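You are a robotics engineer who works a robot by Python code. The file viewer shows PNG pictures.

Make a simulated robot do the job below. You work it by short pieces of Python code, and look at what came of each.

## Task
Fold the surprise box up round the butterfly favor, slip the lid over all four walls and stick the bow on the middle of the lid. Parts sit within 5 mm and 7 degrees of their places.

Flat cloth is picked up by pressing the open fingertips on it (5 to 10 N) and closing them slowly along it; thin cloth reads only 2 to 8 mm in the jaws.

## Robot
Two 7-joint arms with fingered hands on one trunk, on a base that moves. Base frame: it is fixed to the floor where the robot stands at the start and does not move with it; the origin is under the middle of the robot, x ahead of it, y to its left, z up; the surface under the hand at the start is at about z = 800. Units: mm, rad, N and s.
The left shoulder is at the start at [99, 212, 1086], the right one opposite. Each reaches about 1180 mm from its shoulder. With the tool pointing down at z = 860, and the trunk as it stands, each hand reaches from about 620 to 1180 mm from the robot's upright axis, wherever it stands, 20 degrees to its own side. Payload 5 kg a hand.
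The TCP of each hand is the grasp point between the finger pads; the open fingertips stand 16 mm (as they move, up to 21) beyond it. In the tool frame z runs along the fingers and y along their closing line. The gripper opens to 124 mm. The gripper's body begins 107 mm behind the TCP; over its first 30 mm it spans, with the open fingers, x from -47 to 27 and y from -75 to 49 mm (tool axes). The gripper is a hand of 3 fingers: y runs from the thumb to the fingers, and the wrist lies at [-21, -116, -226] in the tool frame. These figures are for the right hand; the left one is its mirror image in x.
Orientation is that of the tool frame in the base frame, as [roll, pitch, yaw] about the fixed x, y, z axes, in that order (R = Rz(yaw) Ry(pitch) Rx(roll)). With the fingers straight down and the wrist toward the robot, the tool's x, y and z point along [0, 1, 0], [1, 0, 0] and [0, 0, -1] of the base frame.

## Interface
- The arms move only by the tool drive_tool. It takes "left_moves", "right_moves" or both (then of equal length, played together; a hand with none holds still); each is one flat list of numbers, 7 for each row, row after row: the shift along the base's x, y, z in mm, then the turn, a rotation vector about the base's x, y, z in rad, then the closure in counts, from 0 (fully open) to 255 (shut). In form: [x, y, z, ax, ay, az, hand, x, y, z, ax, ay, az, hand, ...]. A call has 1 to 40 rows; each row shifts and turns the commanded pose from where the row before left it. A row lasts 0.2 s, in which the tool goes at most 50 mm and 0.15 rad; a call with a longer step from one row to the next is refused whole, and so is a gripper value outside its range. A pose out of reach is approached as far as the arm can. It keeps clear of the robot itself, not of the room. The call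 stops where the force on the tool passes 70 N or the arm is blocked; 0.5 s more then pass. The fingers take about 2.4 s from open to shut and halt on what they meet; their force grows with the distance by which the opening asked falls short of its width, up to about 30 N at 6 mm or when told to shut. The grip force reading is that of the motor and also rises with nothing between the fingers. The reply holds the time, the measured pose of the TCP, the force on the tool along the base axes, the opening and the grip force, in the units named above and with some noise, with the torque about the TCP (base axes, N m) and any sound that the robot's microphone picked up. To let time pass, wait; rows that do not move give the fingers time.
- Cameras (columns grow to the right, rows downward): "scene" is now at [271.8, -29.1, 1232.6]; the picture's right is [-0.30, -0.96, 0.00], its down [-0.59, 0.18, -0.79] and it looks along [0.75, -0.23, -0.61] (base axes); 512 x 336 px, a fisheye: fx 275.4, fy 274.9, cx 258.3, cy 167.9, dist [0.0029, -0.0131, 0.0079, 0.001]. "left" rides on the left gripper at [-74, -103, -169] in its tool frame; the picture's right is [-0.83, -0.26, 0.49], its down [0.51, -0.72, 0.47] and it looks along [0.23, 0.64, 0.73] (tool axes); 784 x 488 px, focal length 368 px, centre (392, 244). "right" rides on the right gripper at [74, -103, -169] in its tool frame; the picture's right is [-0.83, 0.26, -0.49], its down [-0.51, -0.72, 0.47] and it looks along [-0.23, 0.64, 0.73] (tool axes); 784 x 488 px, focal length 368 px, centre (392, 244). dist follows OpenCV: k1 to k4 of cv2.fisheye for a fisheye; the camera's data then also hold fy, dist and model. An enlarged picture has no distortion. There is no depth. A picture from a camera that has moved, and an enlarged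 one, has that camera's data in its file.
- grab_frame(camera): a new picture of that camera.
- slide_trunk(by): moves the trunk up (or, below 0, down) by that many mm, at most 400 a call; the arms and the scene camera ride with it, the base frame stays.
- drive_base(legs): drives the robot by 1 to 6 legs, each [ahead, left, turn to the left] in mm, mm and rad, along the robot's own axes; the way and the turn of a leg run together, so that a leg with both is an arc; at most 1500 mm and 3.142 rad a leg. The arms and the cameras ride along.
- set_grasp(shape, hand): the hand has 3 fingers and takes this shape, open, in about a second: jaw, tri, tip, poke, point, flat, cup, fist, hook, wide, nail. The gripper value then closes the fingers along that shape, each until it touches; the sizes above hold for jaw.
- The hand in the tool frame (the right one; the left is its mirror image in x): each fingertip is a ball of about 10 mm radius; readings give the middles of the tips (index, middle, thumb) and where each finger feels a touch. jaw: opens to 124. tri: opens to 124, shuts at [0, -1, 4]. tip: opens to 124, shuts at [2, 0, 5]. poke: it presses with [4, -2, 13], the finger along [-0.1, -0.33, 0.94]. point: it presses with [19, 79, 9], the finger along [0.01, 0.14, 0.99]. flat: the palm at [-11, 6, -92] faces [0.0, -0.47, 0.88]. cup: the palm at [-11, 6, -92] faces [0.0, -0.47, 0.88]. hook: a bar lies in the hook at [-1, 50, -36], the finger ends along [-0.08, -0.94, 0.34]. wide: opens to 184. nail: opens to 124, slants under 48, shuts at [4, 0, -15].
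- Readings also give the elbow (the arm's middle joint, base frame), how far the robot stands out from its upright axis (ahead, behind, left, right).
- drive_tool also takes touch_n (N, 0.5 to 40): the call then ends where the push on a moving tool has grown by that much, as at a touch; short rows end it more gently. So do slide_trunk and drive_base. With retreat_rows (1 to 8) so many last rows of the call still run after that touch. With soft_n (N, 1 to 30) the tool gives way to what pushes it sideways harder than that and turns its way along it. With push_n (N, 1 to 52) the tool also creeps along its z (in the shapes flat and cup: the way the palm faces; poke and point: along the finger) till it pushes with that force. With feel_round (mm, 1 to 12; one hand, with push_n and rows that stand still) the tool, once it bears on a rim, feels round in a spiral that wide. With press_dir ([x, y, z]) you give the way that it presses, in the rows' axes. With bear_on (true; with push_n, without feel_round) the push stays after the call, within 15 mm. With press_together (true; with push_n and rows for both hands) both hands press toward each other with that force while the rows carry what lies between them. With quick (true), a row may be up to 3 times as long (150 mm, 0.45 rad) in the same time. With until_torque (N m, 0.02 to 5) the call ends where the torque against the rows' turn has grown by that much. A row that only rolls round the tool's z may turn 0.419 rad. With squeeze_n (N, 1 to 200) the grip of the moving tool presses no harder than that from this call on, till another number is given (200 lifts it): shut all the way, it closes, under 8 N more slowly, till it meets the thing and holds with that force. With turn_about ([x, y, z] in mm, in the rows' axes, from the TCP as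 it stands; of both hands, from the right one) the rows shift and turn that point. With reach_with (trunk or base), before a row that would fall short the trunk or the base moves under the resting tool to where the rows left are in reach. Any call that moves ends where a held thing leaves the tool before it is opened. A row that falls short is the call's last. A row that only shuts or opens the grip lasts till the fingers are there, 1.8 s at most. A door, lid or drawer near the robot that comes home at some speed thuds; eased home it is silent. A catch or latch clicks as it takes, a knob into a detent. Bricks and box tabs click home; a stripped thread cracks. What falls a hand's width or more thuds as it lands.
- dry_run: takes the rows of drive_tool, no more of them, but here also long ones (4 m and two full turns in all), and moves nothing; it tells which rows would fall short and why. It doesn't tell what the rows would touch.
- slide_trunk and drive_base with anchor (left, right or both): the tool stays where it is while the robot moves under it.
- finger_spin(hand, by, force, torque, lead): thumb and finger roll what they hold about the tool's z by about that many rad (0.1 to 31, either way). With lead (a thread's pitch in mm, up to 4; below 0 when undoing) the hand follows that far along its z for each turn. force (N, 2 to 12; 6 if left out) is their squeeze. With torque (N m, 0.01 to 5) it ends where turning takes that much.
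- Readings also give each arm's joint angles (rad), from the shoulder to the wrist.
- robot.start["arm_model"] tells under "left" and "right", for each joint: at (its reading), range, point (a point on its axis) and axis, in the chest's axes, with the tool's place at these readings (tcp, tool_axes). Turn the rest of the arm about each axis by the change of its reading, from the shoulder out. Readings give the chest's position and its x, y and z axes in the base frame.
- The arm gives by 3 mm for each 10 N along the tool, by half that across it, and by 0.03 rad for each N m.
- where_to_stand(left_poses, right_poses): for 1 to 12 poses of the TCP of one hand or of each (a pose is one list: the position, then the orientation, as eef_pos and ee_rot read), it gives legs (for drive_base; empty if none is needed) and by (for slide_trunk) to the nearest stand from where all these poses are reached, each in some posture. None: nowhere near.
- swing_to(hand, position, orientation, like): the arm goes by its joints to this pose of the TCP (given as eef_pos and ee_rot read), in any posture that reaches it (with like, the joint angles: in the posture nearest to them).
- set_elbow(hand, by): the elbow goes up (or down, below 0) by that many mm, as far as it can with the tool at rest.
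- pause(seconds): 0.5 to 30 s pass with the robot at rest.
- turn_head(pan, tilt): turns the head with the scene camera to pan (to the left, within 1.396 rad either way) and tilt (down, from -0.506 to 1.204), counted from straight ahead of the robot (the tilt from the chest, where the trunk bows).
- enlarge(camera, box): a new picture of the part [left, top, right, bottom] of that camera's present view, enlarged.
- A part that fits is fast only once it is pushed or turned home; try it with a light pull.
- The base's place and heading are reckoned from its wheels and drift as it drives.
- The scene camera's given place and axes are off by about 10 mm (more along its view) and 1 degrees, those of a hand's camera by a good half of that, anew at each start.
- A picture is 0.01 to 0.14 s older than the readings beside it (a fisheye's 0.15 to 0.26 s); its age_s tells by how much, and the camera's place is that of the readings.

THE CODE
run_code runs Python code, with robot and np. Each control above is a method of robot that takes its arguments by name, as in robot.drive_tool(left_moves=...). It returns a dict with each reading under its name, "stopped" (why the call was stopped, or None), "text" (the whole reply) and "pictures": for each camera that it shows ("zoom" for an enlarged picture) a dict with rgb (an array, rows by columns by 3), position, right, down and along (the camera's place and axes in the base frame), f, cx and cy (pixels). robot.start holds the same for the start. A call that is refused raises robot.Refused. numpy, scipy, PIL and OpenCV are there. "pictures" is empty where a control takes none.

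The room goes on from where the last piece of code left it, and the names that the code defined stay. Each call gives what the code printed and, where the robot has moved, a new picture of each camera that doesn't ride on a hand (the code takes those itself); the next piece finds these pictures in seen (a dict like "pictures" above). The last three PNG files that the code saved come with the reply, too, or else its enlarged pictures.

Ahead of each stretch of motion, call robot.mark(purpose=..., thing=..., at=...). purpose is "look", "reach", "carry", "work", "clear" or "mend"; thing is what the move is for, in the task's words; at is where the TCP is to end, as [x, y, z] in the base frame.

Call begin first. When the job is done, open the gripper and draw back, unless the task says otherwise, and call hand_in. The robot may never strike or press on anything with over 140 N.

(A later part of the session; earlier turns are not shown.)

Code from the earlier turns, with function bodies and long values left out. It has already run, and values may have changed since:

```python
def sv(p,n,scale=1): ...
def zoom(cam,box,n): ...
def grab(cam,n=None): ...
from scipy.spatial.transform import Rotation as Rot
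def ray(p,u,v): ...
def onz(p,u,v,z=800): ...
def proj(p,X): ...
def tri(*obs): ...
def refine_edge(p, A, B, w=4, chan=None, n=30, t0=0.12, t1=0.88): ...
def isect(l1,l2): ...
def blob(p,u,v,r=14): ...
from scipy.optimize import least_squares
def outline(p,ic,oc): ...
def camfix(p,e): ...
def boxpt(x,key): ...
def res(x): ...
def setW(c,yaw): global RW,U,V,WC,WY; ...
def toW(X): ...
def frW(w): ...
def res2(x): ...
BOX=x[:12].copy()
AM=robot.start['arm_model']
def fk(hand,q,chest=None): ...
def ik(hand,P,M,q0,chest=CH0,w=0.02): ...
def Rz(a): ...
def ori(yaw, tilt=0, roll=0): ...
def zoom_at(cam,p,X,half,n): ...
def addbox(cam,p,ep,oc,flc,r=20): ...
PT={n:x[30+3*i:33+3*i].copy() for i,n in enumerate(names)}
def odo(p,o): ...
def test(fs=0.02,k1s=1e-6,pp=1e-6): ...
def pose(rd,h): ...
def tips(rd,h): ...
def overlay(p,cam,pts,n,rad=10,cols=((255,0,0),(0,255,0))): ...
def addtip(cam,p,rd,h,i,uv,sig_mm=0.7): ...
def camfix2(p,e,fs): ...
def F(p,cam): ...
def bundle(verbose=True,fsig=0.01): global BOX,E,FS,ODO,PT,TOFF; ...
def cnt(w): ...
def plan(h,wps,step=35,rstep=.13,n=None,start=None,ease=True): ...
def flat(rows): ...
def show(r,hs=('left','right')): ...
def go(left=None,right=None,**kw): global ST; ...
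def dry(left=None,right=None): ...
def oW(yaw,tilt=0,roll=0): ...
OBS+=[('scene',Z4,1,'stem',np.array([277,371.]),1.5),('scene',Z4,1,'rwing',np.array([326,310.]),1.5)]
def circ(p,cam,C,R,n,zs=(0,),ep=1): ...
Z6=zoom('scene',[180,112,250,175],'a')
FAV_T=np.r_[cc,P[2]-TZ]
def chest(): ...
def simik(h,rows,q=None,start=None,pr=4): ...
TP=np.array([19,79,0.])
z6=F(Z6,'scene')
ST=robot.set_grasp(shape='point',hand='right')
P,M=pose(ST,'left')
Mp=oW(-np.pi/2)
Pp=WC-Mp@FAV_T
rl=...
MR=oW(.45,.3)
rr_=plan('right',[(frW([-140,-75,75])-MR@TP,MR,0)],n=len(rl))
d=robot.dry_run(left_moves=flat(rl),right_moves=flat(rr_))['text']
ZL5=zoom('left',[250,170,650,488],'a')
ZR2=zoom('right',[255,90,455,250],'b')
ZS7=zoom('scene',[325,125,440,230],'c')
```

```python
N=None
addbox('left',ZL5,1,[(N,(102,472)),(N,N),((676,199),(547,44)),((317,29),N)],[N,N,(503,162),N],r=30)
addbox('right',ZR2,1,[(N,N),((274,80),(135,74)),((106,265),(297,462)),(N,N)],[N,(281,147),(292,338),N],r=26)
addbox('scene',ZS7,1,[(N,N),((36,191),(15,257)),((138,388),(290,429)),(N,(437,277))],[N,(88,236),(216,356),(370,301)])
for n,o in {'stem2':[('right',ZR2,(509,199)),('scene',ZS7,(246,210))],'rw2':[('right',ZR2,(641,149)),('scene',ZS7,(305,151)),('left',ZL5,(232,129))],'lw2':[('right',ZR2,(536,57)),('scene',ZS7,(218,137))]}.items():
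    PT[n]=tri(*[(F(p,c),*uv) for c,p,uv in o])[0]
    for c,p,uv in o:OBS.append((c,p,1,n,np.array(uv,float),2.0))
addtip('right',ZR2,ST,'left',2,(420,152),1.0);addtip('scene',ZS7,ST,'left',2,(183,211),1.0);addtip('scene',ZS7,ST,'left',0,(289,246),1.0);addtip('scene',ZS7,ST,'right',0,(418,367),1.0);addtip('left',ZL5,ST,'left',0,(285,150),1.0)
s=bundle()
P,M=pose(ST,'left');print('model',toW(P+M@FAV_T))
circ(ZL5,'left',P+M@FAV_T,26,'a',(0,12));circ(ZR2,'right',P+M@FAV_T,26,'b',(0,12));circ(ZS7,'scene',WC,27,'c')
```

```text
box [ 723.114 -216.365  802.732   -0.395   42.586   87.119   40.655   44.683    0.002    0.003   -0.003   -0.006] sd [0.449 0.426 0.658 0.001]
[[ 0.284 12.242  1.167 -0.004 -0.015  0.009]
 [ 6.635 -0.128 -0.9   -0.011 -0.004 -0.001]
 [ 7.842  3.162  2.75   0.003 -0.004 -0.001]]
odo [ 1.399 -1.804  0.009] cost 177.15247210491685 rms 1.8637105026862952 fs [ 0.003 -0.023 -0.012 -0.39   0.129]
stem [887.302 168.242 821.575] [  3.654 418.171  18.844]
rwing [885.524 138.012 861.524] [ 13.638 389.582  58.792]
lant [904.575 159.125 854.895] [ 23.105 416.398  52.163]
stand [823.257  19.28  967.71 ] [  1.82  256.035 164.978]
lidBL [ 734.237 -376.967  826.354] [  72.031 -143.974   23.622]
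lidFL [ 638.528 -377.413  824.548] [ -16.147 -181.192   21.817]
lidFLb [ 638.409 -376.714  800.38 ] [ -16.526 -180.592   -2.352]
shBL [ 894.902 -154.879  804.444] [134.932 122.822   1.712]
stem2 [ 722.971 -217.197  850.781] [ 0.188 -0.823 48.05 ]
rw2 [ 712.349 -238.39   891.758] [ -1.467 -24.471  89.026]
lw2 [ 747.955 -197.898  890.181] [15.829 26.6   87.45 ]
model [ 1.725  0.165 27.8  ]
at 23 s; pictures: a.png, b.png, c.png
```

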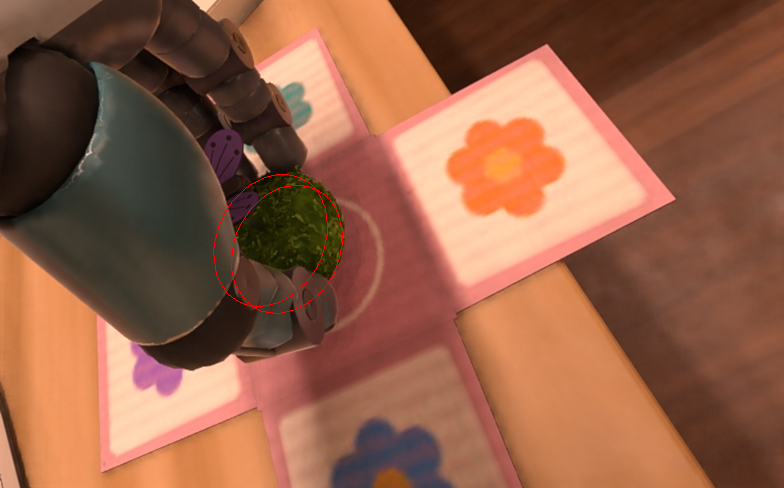

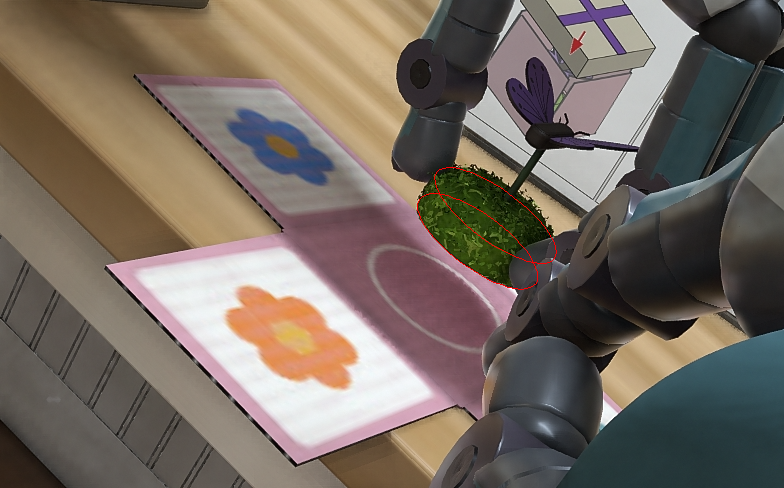

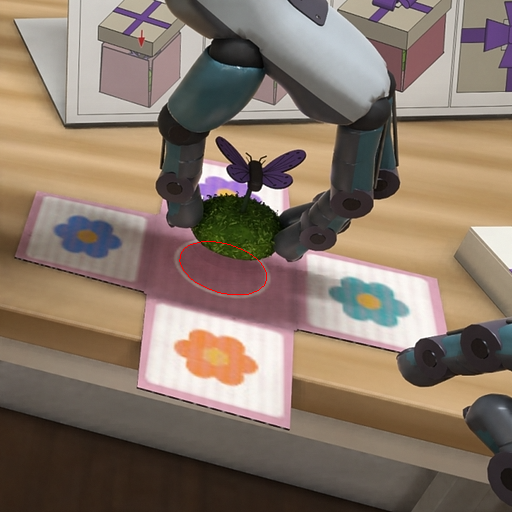

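```python
Za=zoom('scene',[368,140,410,180],'a');Zb=zoom('right',[375,100,450,150],'b');Zc=zoom('left',[300,235,420,330],'c')
```

```text
at 23 s; pictures: a.png, b.png, c.png
```

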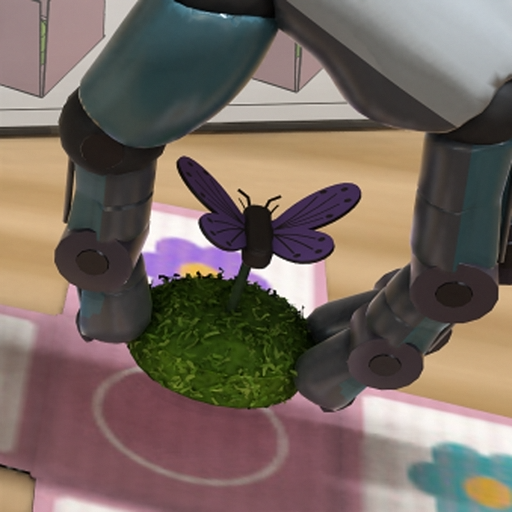

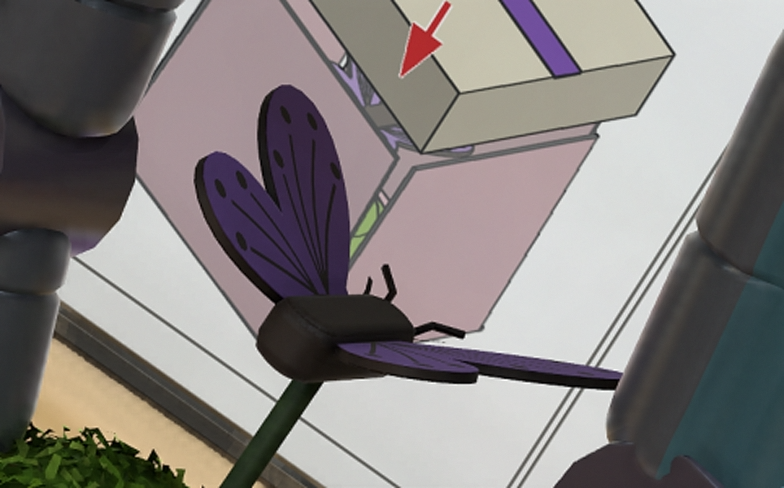

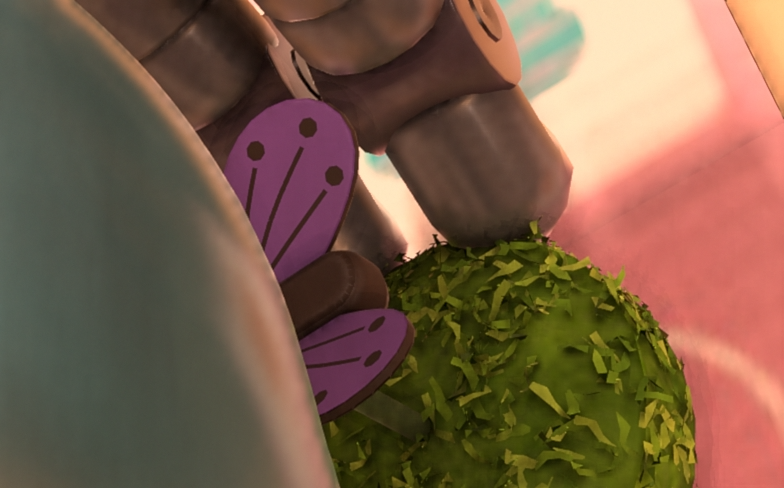

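```python
za_,zb_,zc_=F(Za,'scene'),F(Zb,'right'),F(Zc,'left')
la=tri((za_,239,190),(zb_,386,265));ra=tri((za_,281,195),(zb_,465,335));print(toW(la[0]),la[1],toW(ra[0]),ra[1])
zb=WC[2]+28+52
h_=toW(onz(za_,257,207,zb));t_=toW(onz(za_,258,254,zb));print(h_,t_,np.degrees(np.arctan2(*(h_-t_)[[1,0]])))
mid=(toW(la[0])+toW(ra[0]))/2;print(mid,np.degrees(np.arctan2(*(mid-toW(PT['stem2']))[[1,0]])))
# hind wing spots, left picture (mirror pairs)
for a,b in(((308,127),(377,324)),((334,175),(372,358))):
    for z in(83,86):
        A=toW(onz(zc_,*a,WC[2]+z));B=toW(onz(zc_,*b,WC[2]+z));print(A,B,np.degrees(np.arctan2(-(B-A)[0],(B-A)[1])))
```

```text
[19.794  7.348 78.277] [0.3, 0.3] [21.379 -4.528 78.178] [0.1, 0.1]
[ 8.524  2.743 80.   ] [-17.395   2.109  80.   ] 1.3998695767259468
[20.587  1.41  78.227] 6.246506878915441
[-14.91 -14.87  83.  ] [-17.248  10.764  83.   ] 5.2113988741772825
[-16.541 -12.073  86.   ] [-18.824  12.962  86.   ] 5.211398874177198
[-16.513  -7.533  83.   ] [-15.931  13.786  83.   ] -1.5629205387921488
[-18.107  -4.908  86.   ] [-17.539  15.913  86.   ] -1.5629205387917595
at 23 s; pictures: none, as the robot has not moved
```

```python
P,M=pose(ST,'left')
FAV_T=np.array([6.0,-0.7,FAV_T[2]])
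print(toW(P+M@FAV_T))
Mp=oW(-np.pi/2-np.radians(5));Pp=WC-Mp@FAV_T
robot.mark(purpose='carry',thing='butterfly favor',at=Pp.tolist())
go(plan('left',[(Pp+[0,0,5],Mp)],step=8))
P,M=pose(ST,'left');e=WC-(P+M@FAV_T);print(RW.T@e)
rows=np.array([[e[0]/2,e[1]/2,-2,0,0,0,255]]*2+[[0,0,-1.5,0,0,0,255]]*5)
go(rows,touch_n=5)
ZL=zoom('left',[250,170,650,488],'a');ZR=zoom('right',[255,90,455,250],'b');ZS=zoom('scene',[345,140,425,215],'c')
```

```text
[ 1.029  0.154 27.798]
t 24.1 stopped None
left W [-6.638 -2.045 21.068] rot [3.138, -0.003, -0.48] F [-0.1, -0.7, 0.0] M [0.03, 0.01, 0.02] w 43.1 g 10.1 elbowW [-273.539  426.684  161.768] q [1.902, 0.415, -1.168, 1.384, 1.695, -1.311, -0.785]
   tips [[-9.1, 27.8, 4.9], [16.5, 31.1, 5.2], [-0.2, -34.1, 3.8]] W [[-18.1, -29.0, 16.2], [7.2, -34.5, 16.0], [-3.9, 31.9, 17.1]]
  > left_touch: [[-6.1, 21.9, 5.5], [14.7, 23.5, 6.0], [1.2, -25.7, 6.2]]
  > left joints allow a turn about the tool's z of: [2.269, -3.665]
[ 0.555  1.923 -4.203]
t 25.8 stopped stopped in row 6 (left hand): the force on the tool changed by as much as was asked; the commanded pose now lies on the row's line, as far along as the tool got
left W [-5.853  1.532 15.568] rot [3.14, -0.005, -0.48] F [1.1, 0.2, 0.2] M [0.0, -0.03, -0.02] w 42.5 g 9.6 elbowW [-278.639  427.484  161.368] q [1.897, 0.419, -1.166, 1.386, 1.689, -1.311, -0.787]
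   tips [[-7.8, 28.9, 5.6], [14.4, 32.4, 5.3], [-0.6, -32.3, 4.5]] W [[-16.1, -26.6, 10.0], [5.8, -32.0, 10.4], [-3.7, 33.8, 11.0]]
  > left_touch: [[-5.2, 21.9, 6.6], [14.7, 23.8, 6.7], [1.9, -26.7, 5.7]]
  > left joints allow a turn about the tool's z of: [2.269, -3.665]
  > stopped in row 6 (left hand): the force on the tool changed by as much as was asked; the commanded pose now lies on the row's line, as far along as the tool got
at 26 s; pictures: scene, a.png, b.png, c.png
```

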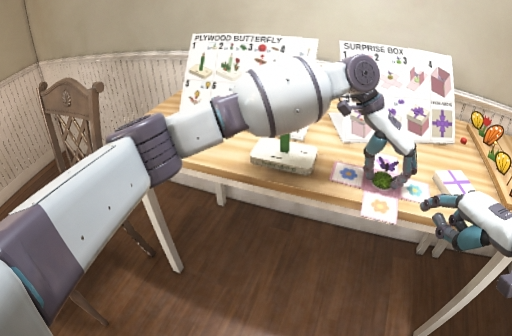

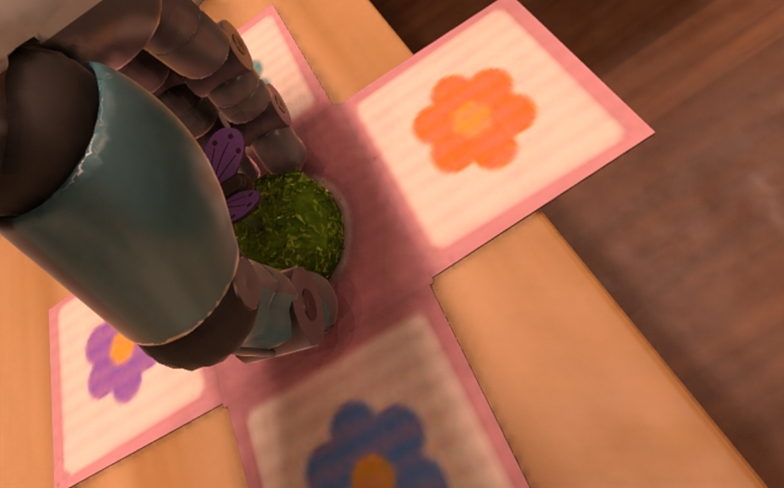

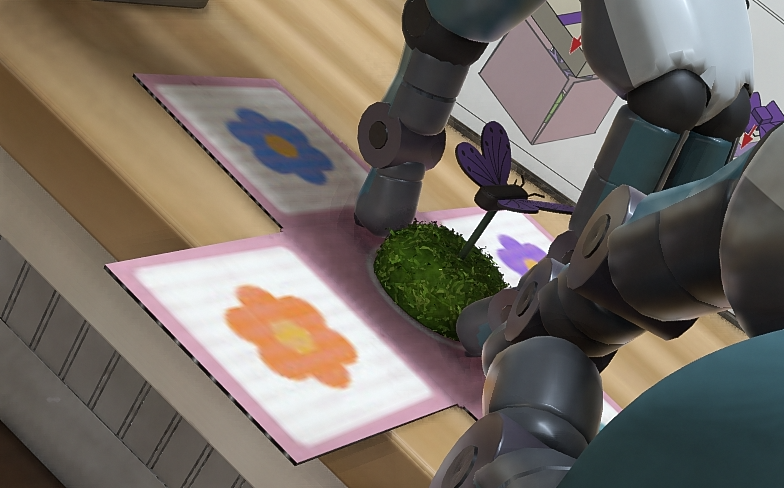

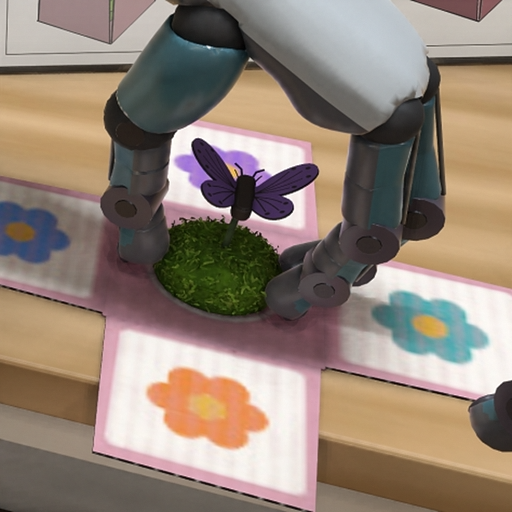

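```python
TP=np.array([19,78.5,0.])
HS=[((19,75,-25),13),((17,71,-50),15),((12,62,-95),16),((-14,60,-95),16),((-14,35,-42),15),((-14,5,-40),13),((-14,-9,-68),10),((23,38,-33),10),((18,10,-30),15),((8,-30,-55),18),((0,-48,-95),20),((-10,0,-120),40),((-10,-45,-130),35),((-15,-80,-180),45),((-21,-116,-226),55)]
def clear(P,M,ue=-78):
    out=[]
    for c,rad in HS:
        w=toW(P+M@np.array(c,float))
        du=max(0,ue-w[0]);dz=max(0,w[2]+1,-30-w[2])
        out.append(np.hypot(du,dz)-rad)
    return round(min(out)),int(np.argmin(out))
def tip_on(th,rr=72,v=-10,off=10.5):
    # ball centre under/outside the front wall at fold angle th
    return np.array([-42.6-rr*np.cos(th)-off*np.sin(th),v,-.5+rr*np.sin(th)-off*np.cos(th)])
q0=np.array(ST['right_joint angles'])
for yaw,tilt,roll in [(.8,.8,0),(1.0,.8,0),(1.1,1.0,0),(.9,1.1,0),(1.0,1.0,.6),(1.0,1.0,-.6),(.9,1.2,1.2)]:
    M=oW(yaw,tilt,roll);print('--',yaw,tilt,roll,'dir',RW.T@M@[0,.14,.99])
    wps=[(frW([-135,-75,-10])-M@TP,M)]+[(frW(tip_on(t))-M@TP,M) for t in(-.08,.5,1.0,1.6)]
    print([clear(*w) for w in wps])
    rows=plan('right',wps);simik('right',rows,pr=8);print(robot.dry_run(right_moves=flat(rows))['text'].split('\n')[0])
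```

```text
-- 0.8 0.8 0 dir [ 0.563  0.579 -0.589]
[(58, 0), (37, 0), (42, 4), (41, 5), (34, 8)]
7 [ 0.988  1.053 -0.801  2.108 -2.748  0.081 -2.573] 0.0 0.0 elb [-605. -560.   50.] wr [-291. -251.    4.]
11 [ 1.363  1.089 -1.014  2.067 -2.556  0.128 -2.564] 0.0 0.0 elb [-539. -567.  112.] wr [-229. -251.   90.]
every row is in reach
-- 1.0 0.8 0 dir [ 0.436  0.68  -0.589]
[(47, 4), (25, 4), (30, 4), (28, 5), (24, 9)]
7 [ 1.602  1.184 -1.497  1.975 -2.588 -0.266 -2.572] 0.0 0.0 elb [-542. -587.  166.] wr [-246. -301.    2.]
12 [ 1.939  1.117 -1.674  1.922 -2.635 -0.22  -2.341] 0.0 0.0 elb [-487. -572.  218.] wr [-178. -282.   90.]
every row is in reach
-- 1.1 1.0 0 dir [ 0.412  0.81  -0.417]
[(39, 4), (18, 4), (17, 4), (9, 5), (-2, 9)]
7 [ 1.381  1.173 -1.3    1.819 -2.771 -0.619 -2.446] 0.0 0.0 elb [-564. -585.  131.] wr [-232. -356.  -52.]
13 [ 1.618  1.042 -1.356  1.777 -2.816 -0.47  -2.27 ] 0.0 0.0 elb [-488. -553.  141.] wr [-149. -291.   30.]
every row is in reach
-- 0.9 1.1 0 dir [ 0.588  0.741 -0.324]
[(52, 4), (31, 4), (28, 4), (17, 5), (7, 9)]
7 [ 0.814  1.029 -0.675  1.904 -2.862 -0.459 -2.519] 0.0 0.0 elb [-643. -555.   28.] wr [-281. -325.  -82.]
13 [ 1.15   0.949 -0.845  1.886 -2.843 -0.272 -2.431] 0.0 0.0 elb [-549. -531.   35.] wr [-199. -262.    1.]
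every row is in reach
-- 1.0 1.0 0.6 dir [ 0.293  0.892 -0.344]
[(50, 3), (28, 3), (33, 4), (23, 4), (10, 5)]
7 [ 1.196  1.186 -1.178  1.935 -2.52  -0.476 -2.165] 0.0 0.0 elb [-595. -588.  114.] wr [-286. -328.  -67.]
13 [ 1.445  1.058 -1.223  1.91  -2.514 -0.281 -2.05 ] 0.0 0.0 elb [-519. -558.  111.] wr [-202. -263.   15.]
every row is in reach
-- 1.0 1.0 -0.6 dir [ 0.689  0.637 -0.344]
[(42, 5), (20, 5), (19, 5), (16, 9), (10, 9)]
7 [ 1.007  1.239 -0.825  2.054 -2.862 -0.244 -2.811] 0.0 0.0 elb [-630. -601.  125.] wr [-288. -341.   16.]
15 [ 1.571  1.07  -1.254  1.849 -2.862 -0.361 -2.814] 0.0 0.0 elb [-503. -561.  140.] wr [-162. -289.   60.]
every row is in reach
-- 0.9 1.2 1.2 dir [ 0.438  0.895 -0.083]
[(55, 0), (34, 0), (39, 0), (42, 3), (22, 4)]
7 [ 0.534  1.011 -0.351  2.235 -2.535  0.153 -1.992] 0.0 0.0 elb [-711. -555.   17.] wr [-362. -283.    5.]
15 [ 0.69   0.613 -0.391  2.142 -2.504  0.209 -1.946] 0.0 0.0 elb [-662. -421. -112.] wr [-304. -181.   -7.]
16 [ 0.736  0.613 -0.406  2.11  -2.49   0.213 -1.942] 0.0 0.0 elb [-644. -420. -110.] wr [-286. -181.   -2.]
every row is in reach
at 26 s; pictures: scene
```

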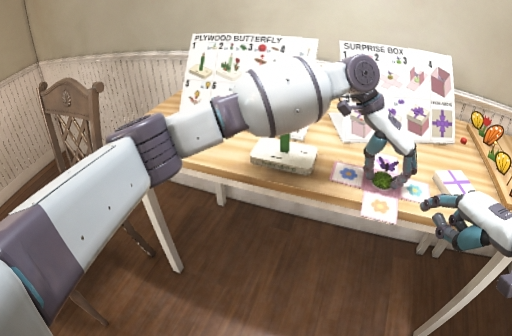

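```python
robot.mark(purpose='work',thing='butterfly favor',at=ST['left_eef_pos'])
go(np.array([[0,0,0,0,0,0,255]]*4),push_n=6,bear_on=True)
robot.mark(purpose='reach',thing='surprise box front wall',at=(frW(tip_on(-.08))-oW(.85,.8)@TP).tolist())
ST=robot.set_elbow(hand='right',by=160);show(ST)
```

```text
t 26.8 stopped None
left W [-6.461  1.17  15.968] rot [3.14, -0.005, -0.48] F [0.3, -0.2, 4.3] M [0.03, -0.04, 0.03] w 42.5 g 10.2 elbowW [-279.685  427.915  163.368] q [1.895, 0.417, -1.166, 1.384, 1.688, -1.309, -0.789]
   tips [[-7.8, 28.9, 5.6], [14.4, 32.4, 5.3], [-0.6, -32.3, 4.5]] W [[-16.7, -27.0, 10.4], [5.2, -32.3, 10.8], [-4.3, 33.4, 11.4]]
  > left_touch: [[-5.0, 22.2, 4.7], [13.9, 23.4, 6.5], [1.8, -25.2, 4.9]]
  > left joints allow a turn about the tool's z of: [2.269, -3.665]
t 29.8 stopped None
left W [-6.368  1.209 15.668] rot [3.138, -0.005, -0.48] F [1.2, -0.8, 6.3] M [0.08, -0.03, -0.02] w 43.1 g 10.3 elbowW [-278.177  426.376  161.768] q [1.89, 0.417, -1.168, 1.382, 1.688, -1.307, -0.794]
   tips [[-8.1, 28.0, 4.9], [15.7, 31.0, 4.4], [0.1, -34.5, 2.8]] W [[-16.8, -26.0, 10.8], [6.7, -31.0, 11.5], [-3.3, 35.6, 12.7]]
right W [-198.644 -123.635   51.168] rot [2.839, 0.001, 1.626] F [0.0, 0.0, -0.8] M [0.0, 0.02, 0.04] w 0.0 g 0.1 elbowW [-555.723 -609.848  285.068] q [2.229, 1.3, -1.761, 2.459, -2.492, 0.829, -2.07]
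   tips [[19.0, 76.9, 0.1], [-13.9, -8.9, -70.6], [23.0, 36.4, -32.8]] W [[-140.8, -74.6, 74.0], [-219.2, -148.9, 115.9], [-186.2, -92.0, 93.3]]
  > left_touch: [[-5.2, 22.2, 5.5], [14.4, 24.0, 4.3], [0.5, -25.8, 4.8]]
at 30 s; pictures: scene
```

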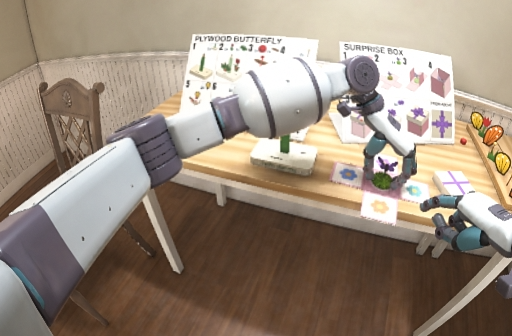

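```python
MR=oW(.85,.8)
def tipW(w,M,tp=None): return (frW(w)-M@(TP if tp is None else tp),M)
M1=oW(.7,.65)
rows=plan('right',[tipW([-150,-72,15],M1),tipW([-143,-52,-22],MR),tipW([-121,-22,-18],MR)],step=24,rstep=.1)
simik('right',rows);dry(right=rows)
go(right=rows)
ZL=zoom('left',[300,100,784,440],'a');R3=grab('right')
```

```text
3 [ 1.268  1.349 -1.022  2.358 -2.862  0.403 -2.148] 0.0 0.0 elb [-625. -618.  189.] wr [-352. -276.  119.]
7 [ 0.962  1.169 -0.83   2.095 -2.862 -0.073 -2.427] 0.0 0.0 elb [-628. -587.   94.] wr [-306. -299.   -4.]
9 [ 1.063  1.113 -0.907  2.077 -2.862 -0.019 -2.424] 0.0 0.0 elb [-600. -574.   80.] wr [-287. -272.   -0.]
every row is in reach
right fingertips at the last pose, as now bent (base frame): [[601.0, -192.0, 784.0], [517.0, -270.0, 771.0], [553.0, -211.0, 778.0]]
t 33.3 stopped stopped in row 10 (right hand): the arm was blocked; the commanded pose is now the measured one
right W [-156.566  -97.222  -77.632] rot [2.344, 0.003, 2.028] F [0.3, -0.9, 0.2] M [0.0, 0.0, 0.02] w 0.0 g 0.1 elbowW [-618.698 -588.96    96.968] q [1.018, 1.173, -0.88, 2.098, -2.655, -0.065, -2.625]
   tips [[19.0, 76.9, 0.1], [-13.9, -8.9, -70.6], [23.0, 36.4, -32.8]] W [[-135.6, -44.1, -22.7], [-183.6, -149.0, -34.7], [-172.7, -80.5, -28.7]]
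  > left_touch: [[-4.7, 22.1, 5.8], [13.8, 24.2, 4.7], [1.3, -26.2, 5.9]]
  > right joints allow a turn about the tool's z of: [1.047, -1.047]
  > the right forearm leant on something, up to 17 N
  > stops so far: 1
  > stopped in row 10 (right hand): the arm was blocked; the commanded pose is now the measured one
at 33 s; pictures: scene, a.png, right.png
```

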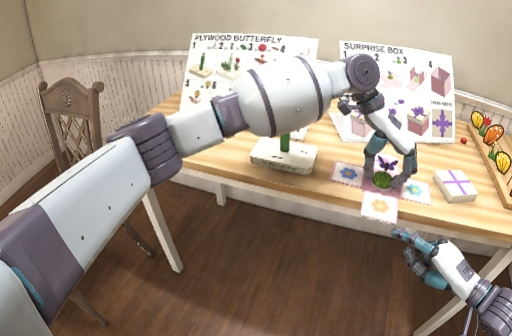

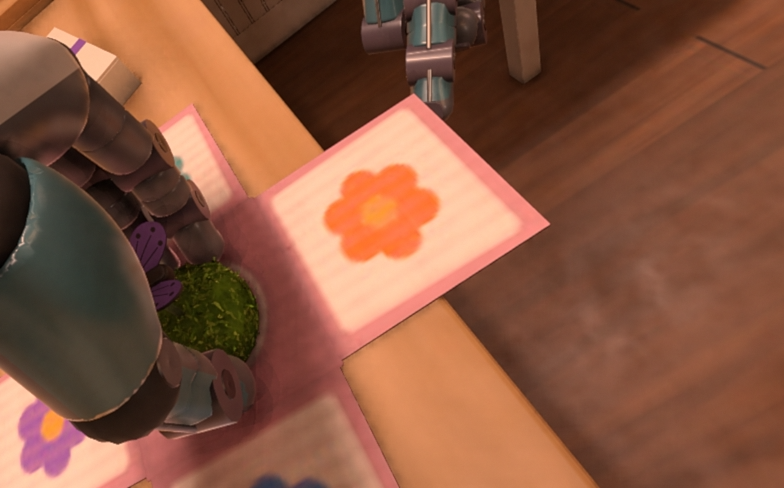

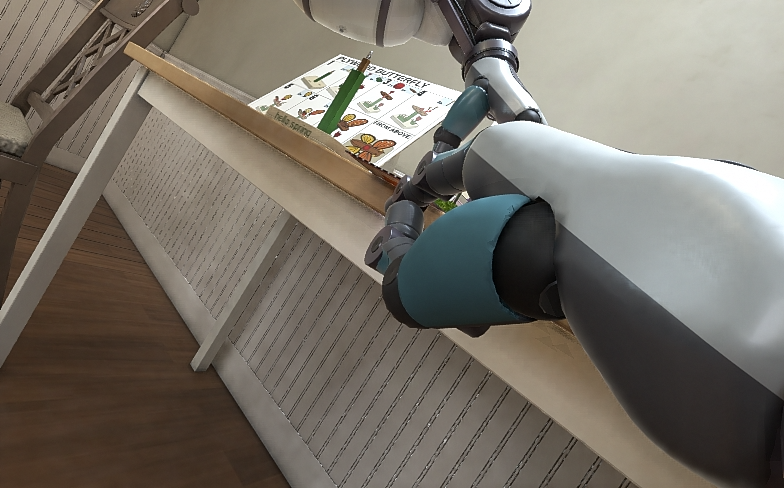

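```python
def ik_elb(h,P,M,q0,ez):
    lo,hi=np.array(AM[h]['range']).T;ch=chest()
    def f(q):
        p,m,pts=fk(h,q,ch)
        return np.r_[(p-P)/10,10*Rot.from_matrix(m@M.T).as_rotvec(),(pts[3][2]-WC[2]-ez)/300,1e-3*(q-q0)]
    s=least_squares(f,np.clip(q0,lo+1e-3,hi-1e-3),bounds=(lo,hi))
    pts=fk(h,s.x,ch)[2]
    return s.x,np.linalg.norm(s.fun[:3])*10,toW(pts[3]),toW(pts[5])
P,M=pose(ST,'right');q=np.array(ST['right_joint angles'])
for ez in range(100,330,25):
    q,e,el,wr=ik_elb('right',P,M,q,ez);print(ez,q,round(e,1),el.round(),wr.round())
```

```text
100 [ 1.047  1.179 -0.912  2.094 -2.542 -0.071 -2.729] 0.0 [-615. -587.  100.] [-300. -293.   -3.]
125 [ 1.115  1.197 -0.995  2.093 -2.253 -0.094 -3.002] 0.0 [-608. -591.  112.] [-300. -294.   -3.]
150 [ 1.126  1.199 -1.009  2.092 -2.25  -0.098 -3.002] 0.1 [-607. -591.  114.] [-300. -294.   -3.]
175 [ 1.138  1.202 -1.022  2.091 -2.246 -0.103 -3.002] 0.1 [-606. -591.  116.] [-299. -294.   -3.]
200 [ 1.151  1.204 -1.037  2.09  -2.243 -0.107 -3.002] 0.1 [-604. -592.  118.] [-299. -295.   -3.]
225 [ 1.164  1.207 -1.051  2.089 -2.24  -0.111 -3.002] 0.2 [-603. -592.  120.] [-298. -295.   -3.]
250 [ 1.177  1.209 -1.066  2.088 -2.237 -0.116 -3.002] 0.2 [-602. -593.  122.] [-298. -295.   -3.]
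275 [ 1.19   1.212 -1.081  2.086 -2.233 -0.12  -3.002] 0.3 [-601. -593.  124.] [-297. -296.   -2.]
300 [ 1.204  1.214 -1.097  2.085 -2.23  -0.125 -3.002] 0.3 [-599. -593.  126.] [-297. -296.   -2.]
325 [ 1.218  1.216 -1.113  2.084 -2.226 -0.13  -3.002] 0.3 [-598. -594.  128.] [-296. -296.   -2.]
at 33 s; pictures: none, as the robot has not moved
```

```python
def armclear(pts):
    e=toW(pts[3]);w=toW(pts[5]);s=toW(pts[1]);out=[]
    for a,b,rad in((e,w,66),(s,e,70)):
        for t in np.linspace(0,1,21):
            p=a+(b-a)*t
            out.append(np.hypot(max(0,p[1]+505),max(0,p[2]+1,-35-p[2]))-rad)
    return min(out)
def simc(h,rows,q=None,start=None):
    q=np.array(ST[h+'_joint angles']) if q is None else q
    P,M=start or pose(ST,h);P=P.copy();out=[];err=0;Q=[]
    for rw in rows:
        P=P+rw[:3];M=Rot.from_rotvec(rw[3:6]).as_matrix()@M
        q,e,a=ik(h,P,M,q,chest());err=max(err,e,a*100);Q.append(q)
        out.append(round(armclear(fk(h,q,chest())[2])))
    return out,round(err,1),np.array(Q)
print(armclear(fk('right',np.array(ST['right_joint angles']),chest())[2]))
for yaw,tilt,roll in [(.85,.55,0),(1.0,.6,0),(1.0,.5,0),(1.15,.6,.2),(1.2,.5,0),(1.3,.6,.3),(1.0,.5,.3),(1.2,.7,0)]:
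    M=oW(yaw,tilt,roll)
    wps=[tipW([-137,-46,-17],M),tipW([-120,-30,-12],M)]+[tipW(tip_on(t,72,-22),M) for t in(.4,.8,1.2,1.6)]
    rows=plan('right',wps,step=20,rstep=.1);o,err,Q=simc('right',rows)
    print((yaw,tilt,roll),'dir',RW.T@M@[0,.14,.99],[clear(*w)[0] for w in wps],o,err,'minq5,7',Q[:,4].min().round(2),Q[:,6].min().round(2),'q6',Q[:,5].min().round(2),Q[:,5].max().round(2))
```

```text
-0.3250513498608427
(0.85, 0.55, 0) dir [ 0.42   0.478 -0.771] [57, 40, 44, 53, 54, 51] [17, 48, 75, 77, 83, 96, 108, 118, 127, 132, 134] 0.0 minq5,7 -2.64 -2.97 q6 -0.03 0.28
(1.0, 0.6, 0) dir [ 0.364  0.568 -0.738] [48, 31, 34, 41, 45, 45] [21, 55, 86, 95, 106, 124, 140, 153, 164, 172, 175] 0.0 minq5,7 -2.86 -2.56 q6 -0.16 -0.08
(1.0, 0.5, 0) dir [ 0.323  0.503 -0.802] [48, 31, 37, 47, 53, 52] [20, 57, 92, 124, 133, 145, 164, 179, 193, 203, 210, 213] 0.0 minq5,7 -2.8 -2.57 q6 -0.16 -0.06
(1.15, 0.6, 0.2) dir [ 0.142  0.676 -0.723] [37, 20, 21, 28, 36, 39] [17, 40, 60, 77, 91, 101, 112, 128, 141, 152, 161, 167, 169] 0.0 minq5,7 -2.86 -2.54 q6 -0.48 -0.1
(1.2, 0.5, 0) dir [ 0.217  0.557 -0.802] [34, 18, 26, 37, 48, 51] [20, 50, 77, 101, 123, 136, 148, 165, 179, 190, 200, 205, 207] 0.0 minq5,7 -2.86 -2.54 q6 -0.44 -0.1
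(1.3, 0.6, 0.3) dir [-0.03   0.708 -0.705] [19, 8, 11, 19, 33, 36] [15, 35, 51, 65, 75, 84, 92, 104, 116, 130, 141, 151, 158, 163, 165] 0.0 minq5,7 -2.86 -2.54 q6 -0.74 -0.11
(1.0, 0.5, 0.3) dir [ 0.123  0.631 -0.766] [45, 28, 28, 40, 44, 50] [16, 45, 69, 89, 108, 119, 131, 149, 163, 175, 185, 192, 194] 0.0 minq5,7 -2.86 -2.56 q6 -0.33 -0.08
(1.2, 0.7, 0) dir [ 0.27   0.694 -0.667] [35, 18, 20, 22, 31, 27] [15, 33, 51, 66, 75, 86, 102, 116, 127, 137, 144, 146] 0.0 minq5,7 -2.86 -2.53 q6 -0.49 -0.13
at 33 s; pictures: none, as the robot has not moved
```

```python
MR=oW(.85,.58)
wps=[tipW([-136,-45,-20],MR),tipW([-121,-31,-13],MR)]+[tipW(tip_on(t,74,-26),MR) for t in(.35,.7)]
rows=plan('right',wps,step=18,rstep=.1);o,err,Q=simc('right',rows);print(o,err)
assert min(o)>5 and err<1
robot.mark(purpose='work',thing='surprise box front wall',at=wps[-1][0].tolist())
go(right=rows)
ZL=zoom('left',[300,60,784,400],'a');ZS=zoom('scene',[325,140,440,240],'b')
```

```text
[15, 44, 68, 69, 77, 89, 100, 106] 0.0
t 35.4 stopped None
right W [-135.95   -89.5     -4.832] rot [2.56, -0.001, 2.025] F [-0.4, -0.3, -0.4] M [0.02, 0.0, -0.01] w 0.0 g 0.0 elbowW [-548.883 -598.441  203.768] q [1.737, 1.244, -1.431, 2.178, -2.32, 0.202, -2.665]
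   tips [[19.7, 78.3, -0.5], [-13.9, -8.9, -70.6], [23.0, 36.4, -32.8]] W [[-107.7, -27.6, 38.6], [-156.0, -133.4, 49.3], [-145.0, -65.0, 42.6]]
  > left_touch: [[-5.5, 20.9, 5.8], [13.1, 24.0, 5.7], [2.6, -25.5, 5.8]]
  > right joints allow a turn about the tool's z of: [6.283, 0.0]
  > the right forearm leant on something, up to 9 N
  > stops so far: 1
at 35 s; pictures: scene, a.png, b.png
```

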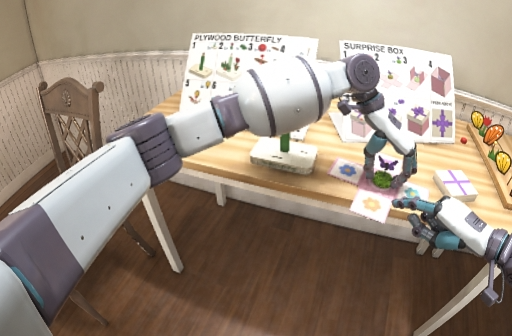

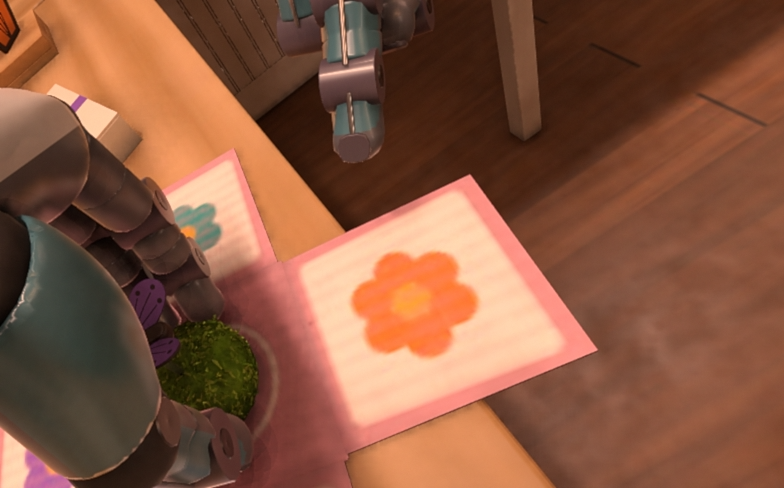

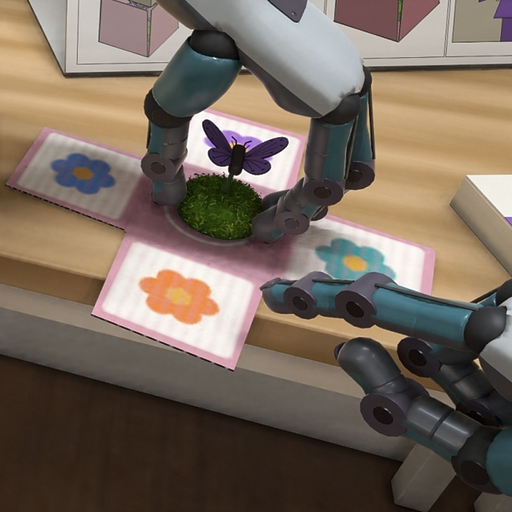

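```python
B0=BOX.copy()
def fitbox(obs,x0,free=(0,1,3,8,9,10,11),pr=True,thsig=None):
    free=list(free)
    qs={id(p):F(p,c) for c,p,k,uv in obs}
    def rs(y):
        x=x0.copy();x[free]=y
        r=[proj(qs[id(p)],boxpt(x,k))-np.array(uv) for c,p,k,uv in obs]
        return np.r_[np.ravel(r),(x[8:12]-x0[8:12])/(thsig or 1.)]
    s=least_squares(rs,x0[free],x_scale='jac',loss='soft_l1');x=x0.copy();x[free]=s.x
    if pr:print('centre W',toW(x[:3]),'yaw',round(np.degrees(x[3]-WY),1),'walls B L F R',np.degrees(x[8:12]),'res',np.abs(s.fun).max().round(1))
    return x
obs=[('left',ZL,('oa',2),(597,350)),('left',ZL,('ob',2),(470,175)),('left',ZL,('oa',3),(234,149)),('left',ZL,('fl',2),blob(ZL,411,301,26)),
('scene',ZS,('oa',2),(92,314)),('scene',ZS,('ob',2),(234,369)),('scene',ZS,('oa',1),(47,127)),('scene',ZS,('ob',1),(5,185)),('scene',ZS,('ob',3),(436,249)),('scene',ZS,('oa',0),(307,137)),('scene',ZS,('fl',1),blob(ZS,84,174,20)),('scene',ZS,('fl',2),blob(ZS,179,295,20))]
B1=fitbox(obs,B0)
P,M=pose(ST,'left');print('favor',toW(P+M@FAV_T),toW(onz(F(ZS,'scene'),229,195,WC[2]+19)))
```

```text
centre W [-2.653  5.412  0.   ] yaw -9.6 walls B L F R [-0.485 -0.149 -0.156 -0.78 ] res 2.2
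favor [-0.008  2.066 -0.393] [-1.907 -0.52  19.   ]
at 35 s; pictures: none, as the robot has not moved
```

```python
R4=grab('right')
Zq=zoom_at('right',R4,WC+[0,0,10],62,'a')
Zq2=zoom('scene',[362,160,404,200],'b')
```

```text
at 35 s; pictures: right.png, a.png, b.png
```

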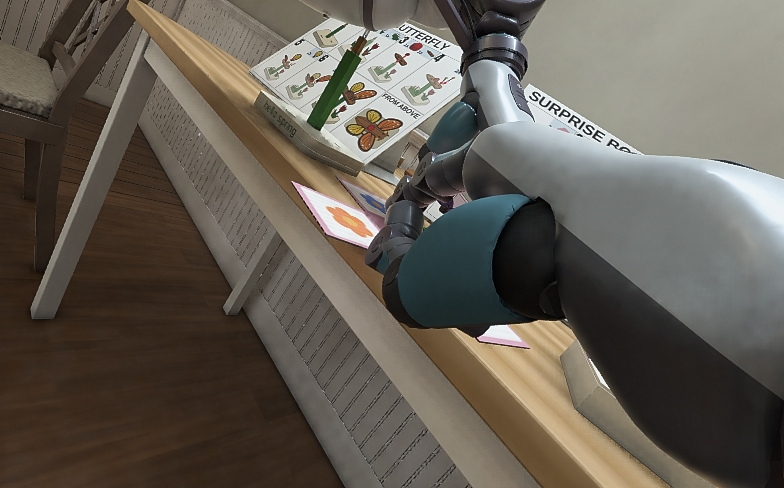

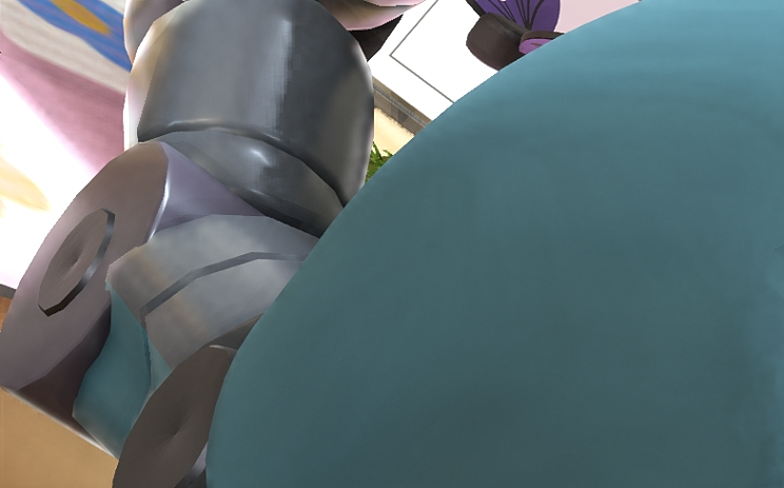

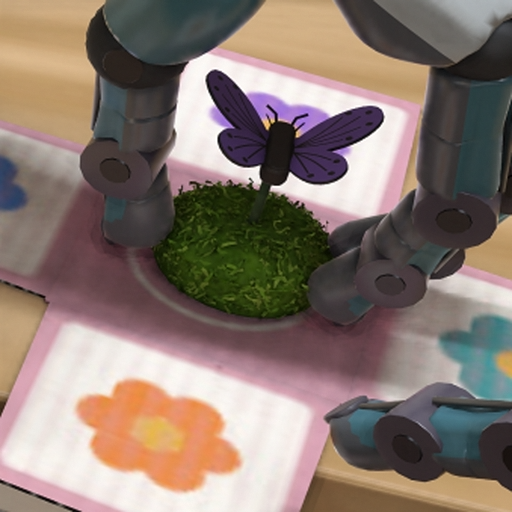

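```python
def from_dir(d,back):
    # tool pose for the pointing finger along d (W), finger's back (tool +y) toward 'back' (W)
    d=np.array(d,float);d/=np.linalg.norm(d);b=np.array(back,float);b-=d*(b@d);b/=np.linalg.norm(b)
    Mw=np.array([np.cross(b,d),b,d]).T
    return RW@Mw@Rot.from_rotvec([0.14,0,0]).as_matrix()
_ch=chest
for up in (0,150):
    c0=_ch();chest=lambda c0=c0,up=up:(c0[0]+[0,0,up],c0[1])
    st0=pose(ST,'right');st0=(st0[0]+[0,0,up],st0[1])
    for d,b in [((.45,.88,-.12),(.9,-.45,.1)),((.6,.78,-.15),(.7,-.55,.4)),((.7,.7,-.2),(.6,-.6,.2)),((.6,.75,-.25),(.5,-.3,.8)),((.75,.6,-.25),(.6,-.7,-.2))]:
        M=from_dir(d,b)
        wps=[tipW([-140,-60,20],M),tipW([-135,-50,-25],M),tipW([-112,5,-22],M)]+[tipW(tip_on(t,68,5),M) for t in(0,.4,.8,1.2,1.6)]
        rows=plan('right',wps,step=25,start=st0);o,err,Q=simc('right',rows,start=st0)
        print(up,d,b,[clear(*w) for w in wps[1:]],'arm',min(o),err,'q5,6,7 min',Q[:,4:].min(0).round(2),'max',Q[:,4:].max(0).round(2),'elb',toW(fk('right',Q[-6],chest())[2][3]).round())
chest=_ch
```

```text
0 (0.45, 0.88, -0.12) (0.9, -0.45, 0.1) [(55, 0), (32, 0), (31, 0), (34, 0), (42, 0), (44, 3), (32, 4)] arm -70 0.0 q5,6,7 min [-2.67  0.16 -2.6 ] max [-2.35  0.56 -1.68] elb [-733. -376. -144.]
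0 (0.6, 0.78, -0.15) (0.7, -0.55, 0.4) [(59, 0), (36, 0), (35, 0), (38, 0), (44, 0), (38, 4), (23, 4)] arm -70 0.0 q5,6,7 min [-2.86  0.14 -2.57] max [-2.39  0.43 -1.94] elb [-767. -304. -171.]
0 (0.7, 0.7, -0.2) (0.6, -0.6, 0.2) [(61, 0), (38, 0), (37, 0), (41, 0), (47, 0), (50, 4), (35, 4)] arm -70 0.0 q5,6,7 min [-2.86  0.2  -2.55] max [-2.41  0.77 -1.95] elb [-814. -119. -186.]
0 (0.6, 0.75, -0.25) (0.5, -0.3, 0.8) [(59, 0), (36, 0), (35, 0), (39, 0), (38, 4), (25, 4), (14, 5)] arm -70 0.0 q5,6,7 min [-2.76 -0.14 -2.57] max [-2.41  0.17 -2.34] elb [-709. -411. -124.]
0 (0.75, 0.6, -0.25) (0.6, -0.7, -0.2) [(63, 0), (40, 0), (39, 0), (43, 0), (49, 0), (56, 0), (55, 4)] arm -70 24.3 q5,6,7 min [-2.86  0.21 -2.55] max [-2.4   1.05 -1.82] elb [-800.   34. -150.]
150 (0.45, 0.88, -0.12) (0.9, -0.45, 0.1) [(55, 0), (32, 0), (31, 0), (34, 0), (42, 0), (44, 3), (32, 4)] arm 9 0.0 q5,6,7 min [-2.57 -0.1  -2.6 ] max [-2.35  0.23 -1.92] elb [-740. -384.   11.]
150 (0.6, 0.78, -0.15) (0.7, -0.55, 0.4) [(59, 0), (36, 0), (35, 0), (38, 0), (44, 0), (38, 4), (23, 4)] arm 10 0.0 q5,6,7 min [-2.71 -0.21 -2.57] max [-2.4   0.18 -2.15] elb [-769. -317.  -17.]
150 (0.7, 0.7, -0.2) (0.6, -0.6, 0.2) [(61, 0), (38, 0), (37, 0), (41, 0), (47, 0), (50, 4), (35, 4)] arm 11 0.0 q5,6,7 min [-2.86  0.08 -2.55] max [-2.41  0.36 -2.02] elb [-828. -185.  -33.]
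150 (0.6, 0.75, -0.25) (0.5, -0.3, 0.8) [(59, 0), (36, 0), (35, 0), (39, 0), (38, 4), (25, 4), (14, 5)] arm 7 0.0 q5,6,7 min [-2.66 -0.46 -2.59] max [-2.41  0.17 -2.47] elb [-694. -406.   24.]
150 (0.75, 0.6, -0.25) (0.6, -0.7, -0.2) [(63, 0), (40, 0), (39, 0), (43, 0), (49, 0), (56, 0), (55, 4)] arm 7 11.9 q5,6,7 min [-2.86  0.21 -2.55] max [-2.4   0.72 -1.93] elb [-843.   34.   10.]
at 35 s; pictures: none, as the robot has not moved
```

```python
for up in (120,200,260):
    c0=_ch();chest=lambda c0=c0,up=up:(c0[0]+[0,0,up],c0[1])
    st0=pose(ST,'right');st0=(st0[0]+[0,0,up],st0[1])
    for yaw,tilt,roll in [(.6,.9,0),(.75,.95,0),(.9,.95,0),(.9,1.0,-.3),(1.0,1.0,-.5),(.75,1.1,0)]:
        M=oW(yaw,tilt,roll)
        wps=[tipW([-155,-40,20],M),tipW([-148,-25,-28],M),tipW([-116,0,-25],M)]+[tipW(tip_on(t,72,0),M) for t in(0,.4,.8,1.2,1.6)]
        rows=plan('right',wps,step=25,start=st0);o,err,Q=simc('right',rows,start=st0)
        print(up,(yaw,tilt,roll),(RW.T@M@[0,.14,.99]).round(2),[clear(*w)[0] for w in wps[2:]],'arm',min(o),err,'min',Q[:,4:].min(0).round(2),'max',Q[:,4:].max(0).round(2),'elb',toW(fk('right',Q[-6],chest())[2][3]).round())
chest=_ch
```

```text
120 (0.6, 0.9, 0) [ 0.71  0.49 -0.51] [43, 42, 49, 50, 42, 31] arm -15 0.0 min [-2.86 -0.06 -2.89] max [-2.45  0.19 -2.41] elb [-710. -438.   14.]
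120 (0.75, 0.95, 0) [ 0.65  0.6  -0.46] [41, 40, 42, 40, 30, 24] arm -10 0.0 min [-2.86 -0.26 -2.76] max [-2.42  0.17 -2.54] elb [-655. -486.   60.]
120 (0.9, 0.95, 0) [ 0.55  0.69 -0.46] [34, 33, 32, 31, 22, 17] arm 25 0.0 min [-2.63 -0.44 -2.85] max [-2.38  0.15 -2.63] elb [-579. -527.  132.]
120 (0.9, 1.0, -0.3) [ 0.66  0.64 -0.4 ] [32, 30, 31, 25, 23, 5] arm 18 0.0 min [-2.8  -0.48 -3.  ] max [-2.41  0.15 -2.65] elb [-586. -518.  116.]
120 (1.0, 1.0, -0.5) [ 0.66  0.66 -0.37] [25, 23, 21, 20, 10, 6] arm 31 4.7 min [-2.86 -0.58 -3.  ] max [-2.39  0.14 -2.68] elb [-548. -528.  152.]
120 (0.75, 1.1, 0) [ 0.69  0.64 -0.32] [42, 41, 39, 34, 20, 12] arm -15 0.0 min [-2.85 -0.46 -2.83] max [-2.43  0.16 -2.56] elb [-658. -460.   36.]
200 (0.6, 0.9, 0) [ 0.71  0.49 -0.51] [43, 42, 49, 50, 42, 31] arm 47 0.0 min [-2.86 -0.21 -2.94] max [-2.42  0.19 -2.45] elb [-709. -420.   82.]
200 (0.75, 0.95, 0) [ 0.65  0.6  -0.46] [41, 40, 42, 40, 30, 24] arm 51 0.0 min [-2.86 -0.4  -2.82] max [-2.4   0.18 -2.55] elb [-650. -462.  119.]
200 (0.9, 0.95, 0) [ 0.55  0.69 -0.46] [34, 33, 32, 31, 22, 17] arm 57 0.0 min [-2.69 -0.56 -2.85] max [-2.37  0.16 -2.63] elb [-574. -498.  178.]
200 (0.9, 1.0, -0.3) [ 0.66  0.64 -0.4 ] [32, 30, 31, 25, 23, 5] arm 52 0.0 min [-2.86 -0.6  -3.  ] max [-2.39  0.17 -2.64] elb [-585. -489.  164.]
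200 (1.0, 1.0, -0.5) [ 0.66  0.66 -0.37] [25, 23, 21, 20, 10, 6] arm 60 10.1 min [-2.86 -0.7  -3.  ] max [-2.37  0.15 -2.67] elb [-531. -501.  205.]
200 (0.75, 1.1, 0) [ 0.69  0.64 -0.32] [42, 41, 39, 34, 20, 12] arm 47 0.0 min [-2.86 -0.6  -2.86] max [-2.41  0.17 -2.57] elb [-647. -436.   99.]
260 (0.6, 0.9, 0) [ 0.71  0.49 -0.51] [43, 42, 49, 50, 42, 31] arm 96 0.0 min [-2.86 -0.32 -2.96] max [-2.41  0.19 -2.47] elb [-700. -405.  133.]
260 (0.75, 0.95, 0) [ 0.65  0.6  -0.46] [41, 40, 42, 40, 30, 24] arm 84 0.0 min [-2.86 -0.5  -2.84] max [-2.39  0.18 -2.56] elb [-641. -441.  164.]
260 (0.9, 0.95, 0) [ 0.55  0.69 -0.46] [34, 33, 32, 31, 22, 17] arm 79 0.0 min [-2.73 -0.65 -2.84] max [-2.37  0.17 -2.63] elb [-566. -471.  213.]
260 (0.9, 1.0, -0.3) [ 0.66  0.64 -0.4 ] [32, 30, 31, 25, 23, 5] arm 77 2.0 min [-2.86 -0.7  -3.  ] max [-2.38  0.17 -2.64] elb [-576. -462.  201.]
260 (1.0, 1.0, -0.5) [ 0.66  0.66 -0.37] [25, 23, 21, 20, 10, 6] arm 77 13.3 min [-2.86 -0.81 -3.  ] max [-2.37  0.16 -2.67] elb [-519. -475.  243.]
260 (0.75, 1.1, 0) [ 0.69  0.64 -0.32] [42, 41, 39, 34, 20, 12] arm 82 0.0 min [-2.86 -0.73 -2.87] max [-2.39  0.17 -2.58] elb [-634. -414.  146.]
at 35 s; pictures: none, as the robot has not moved
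```

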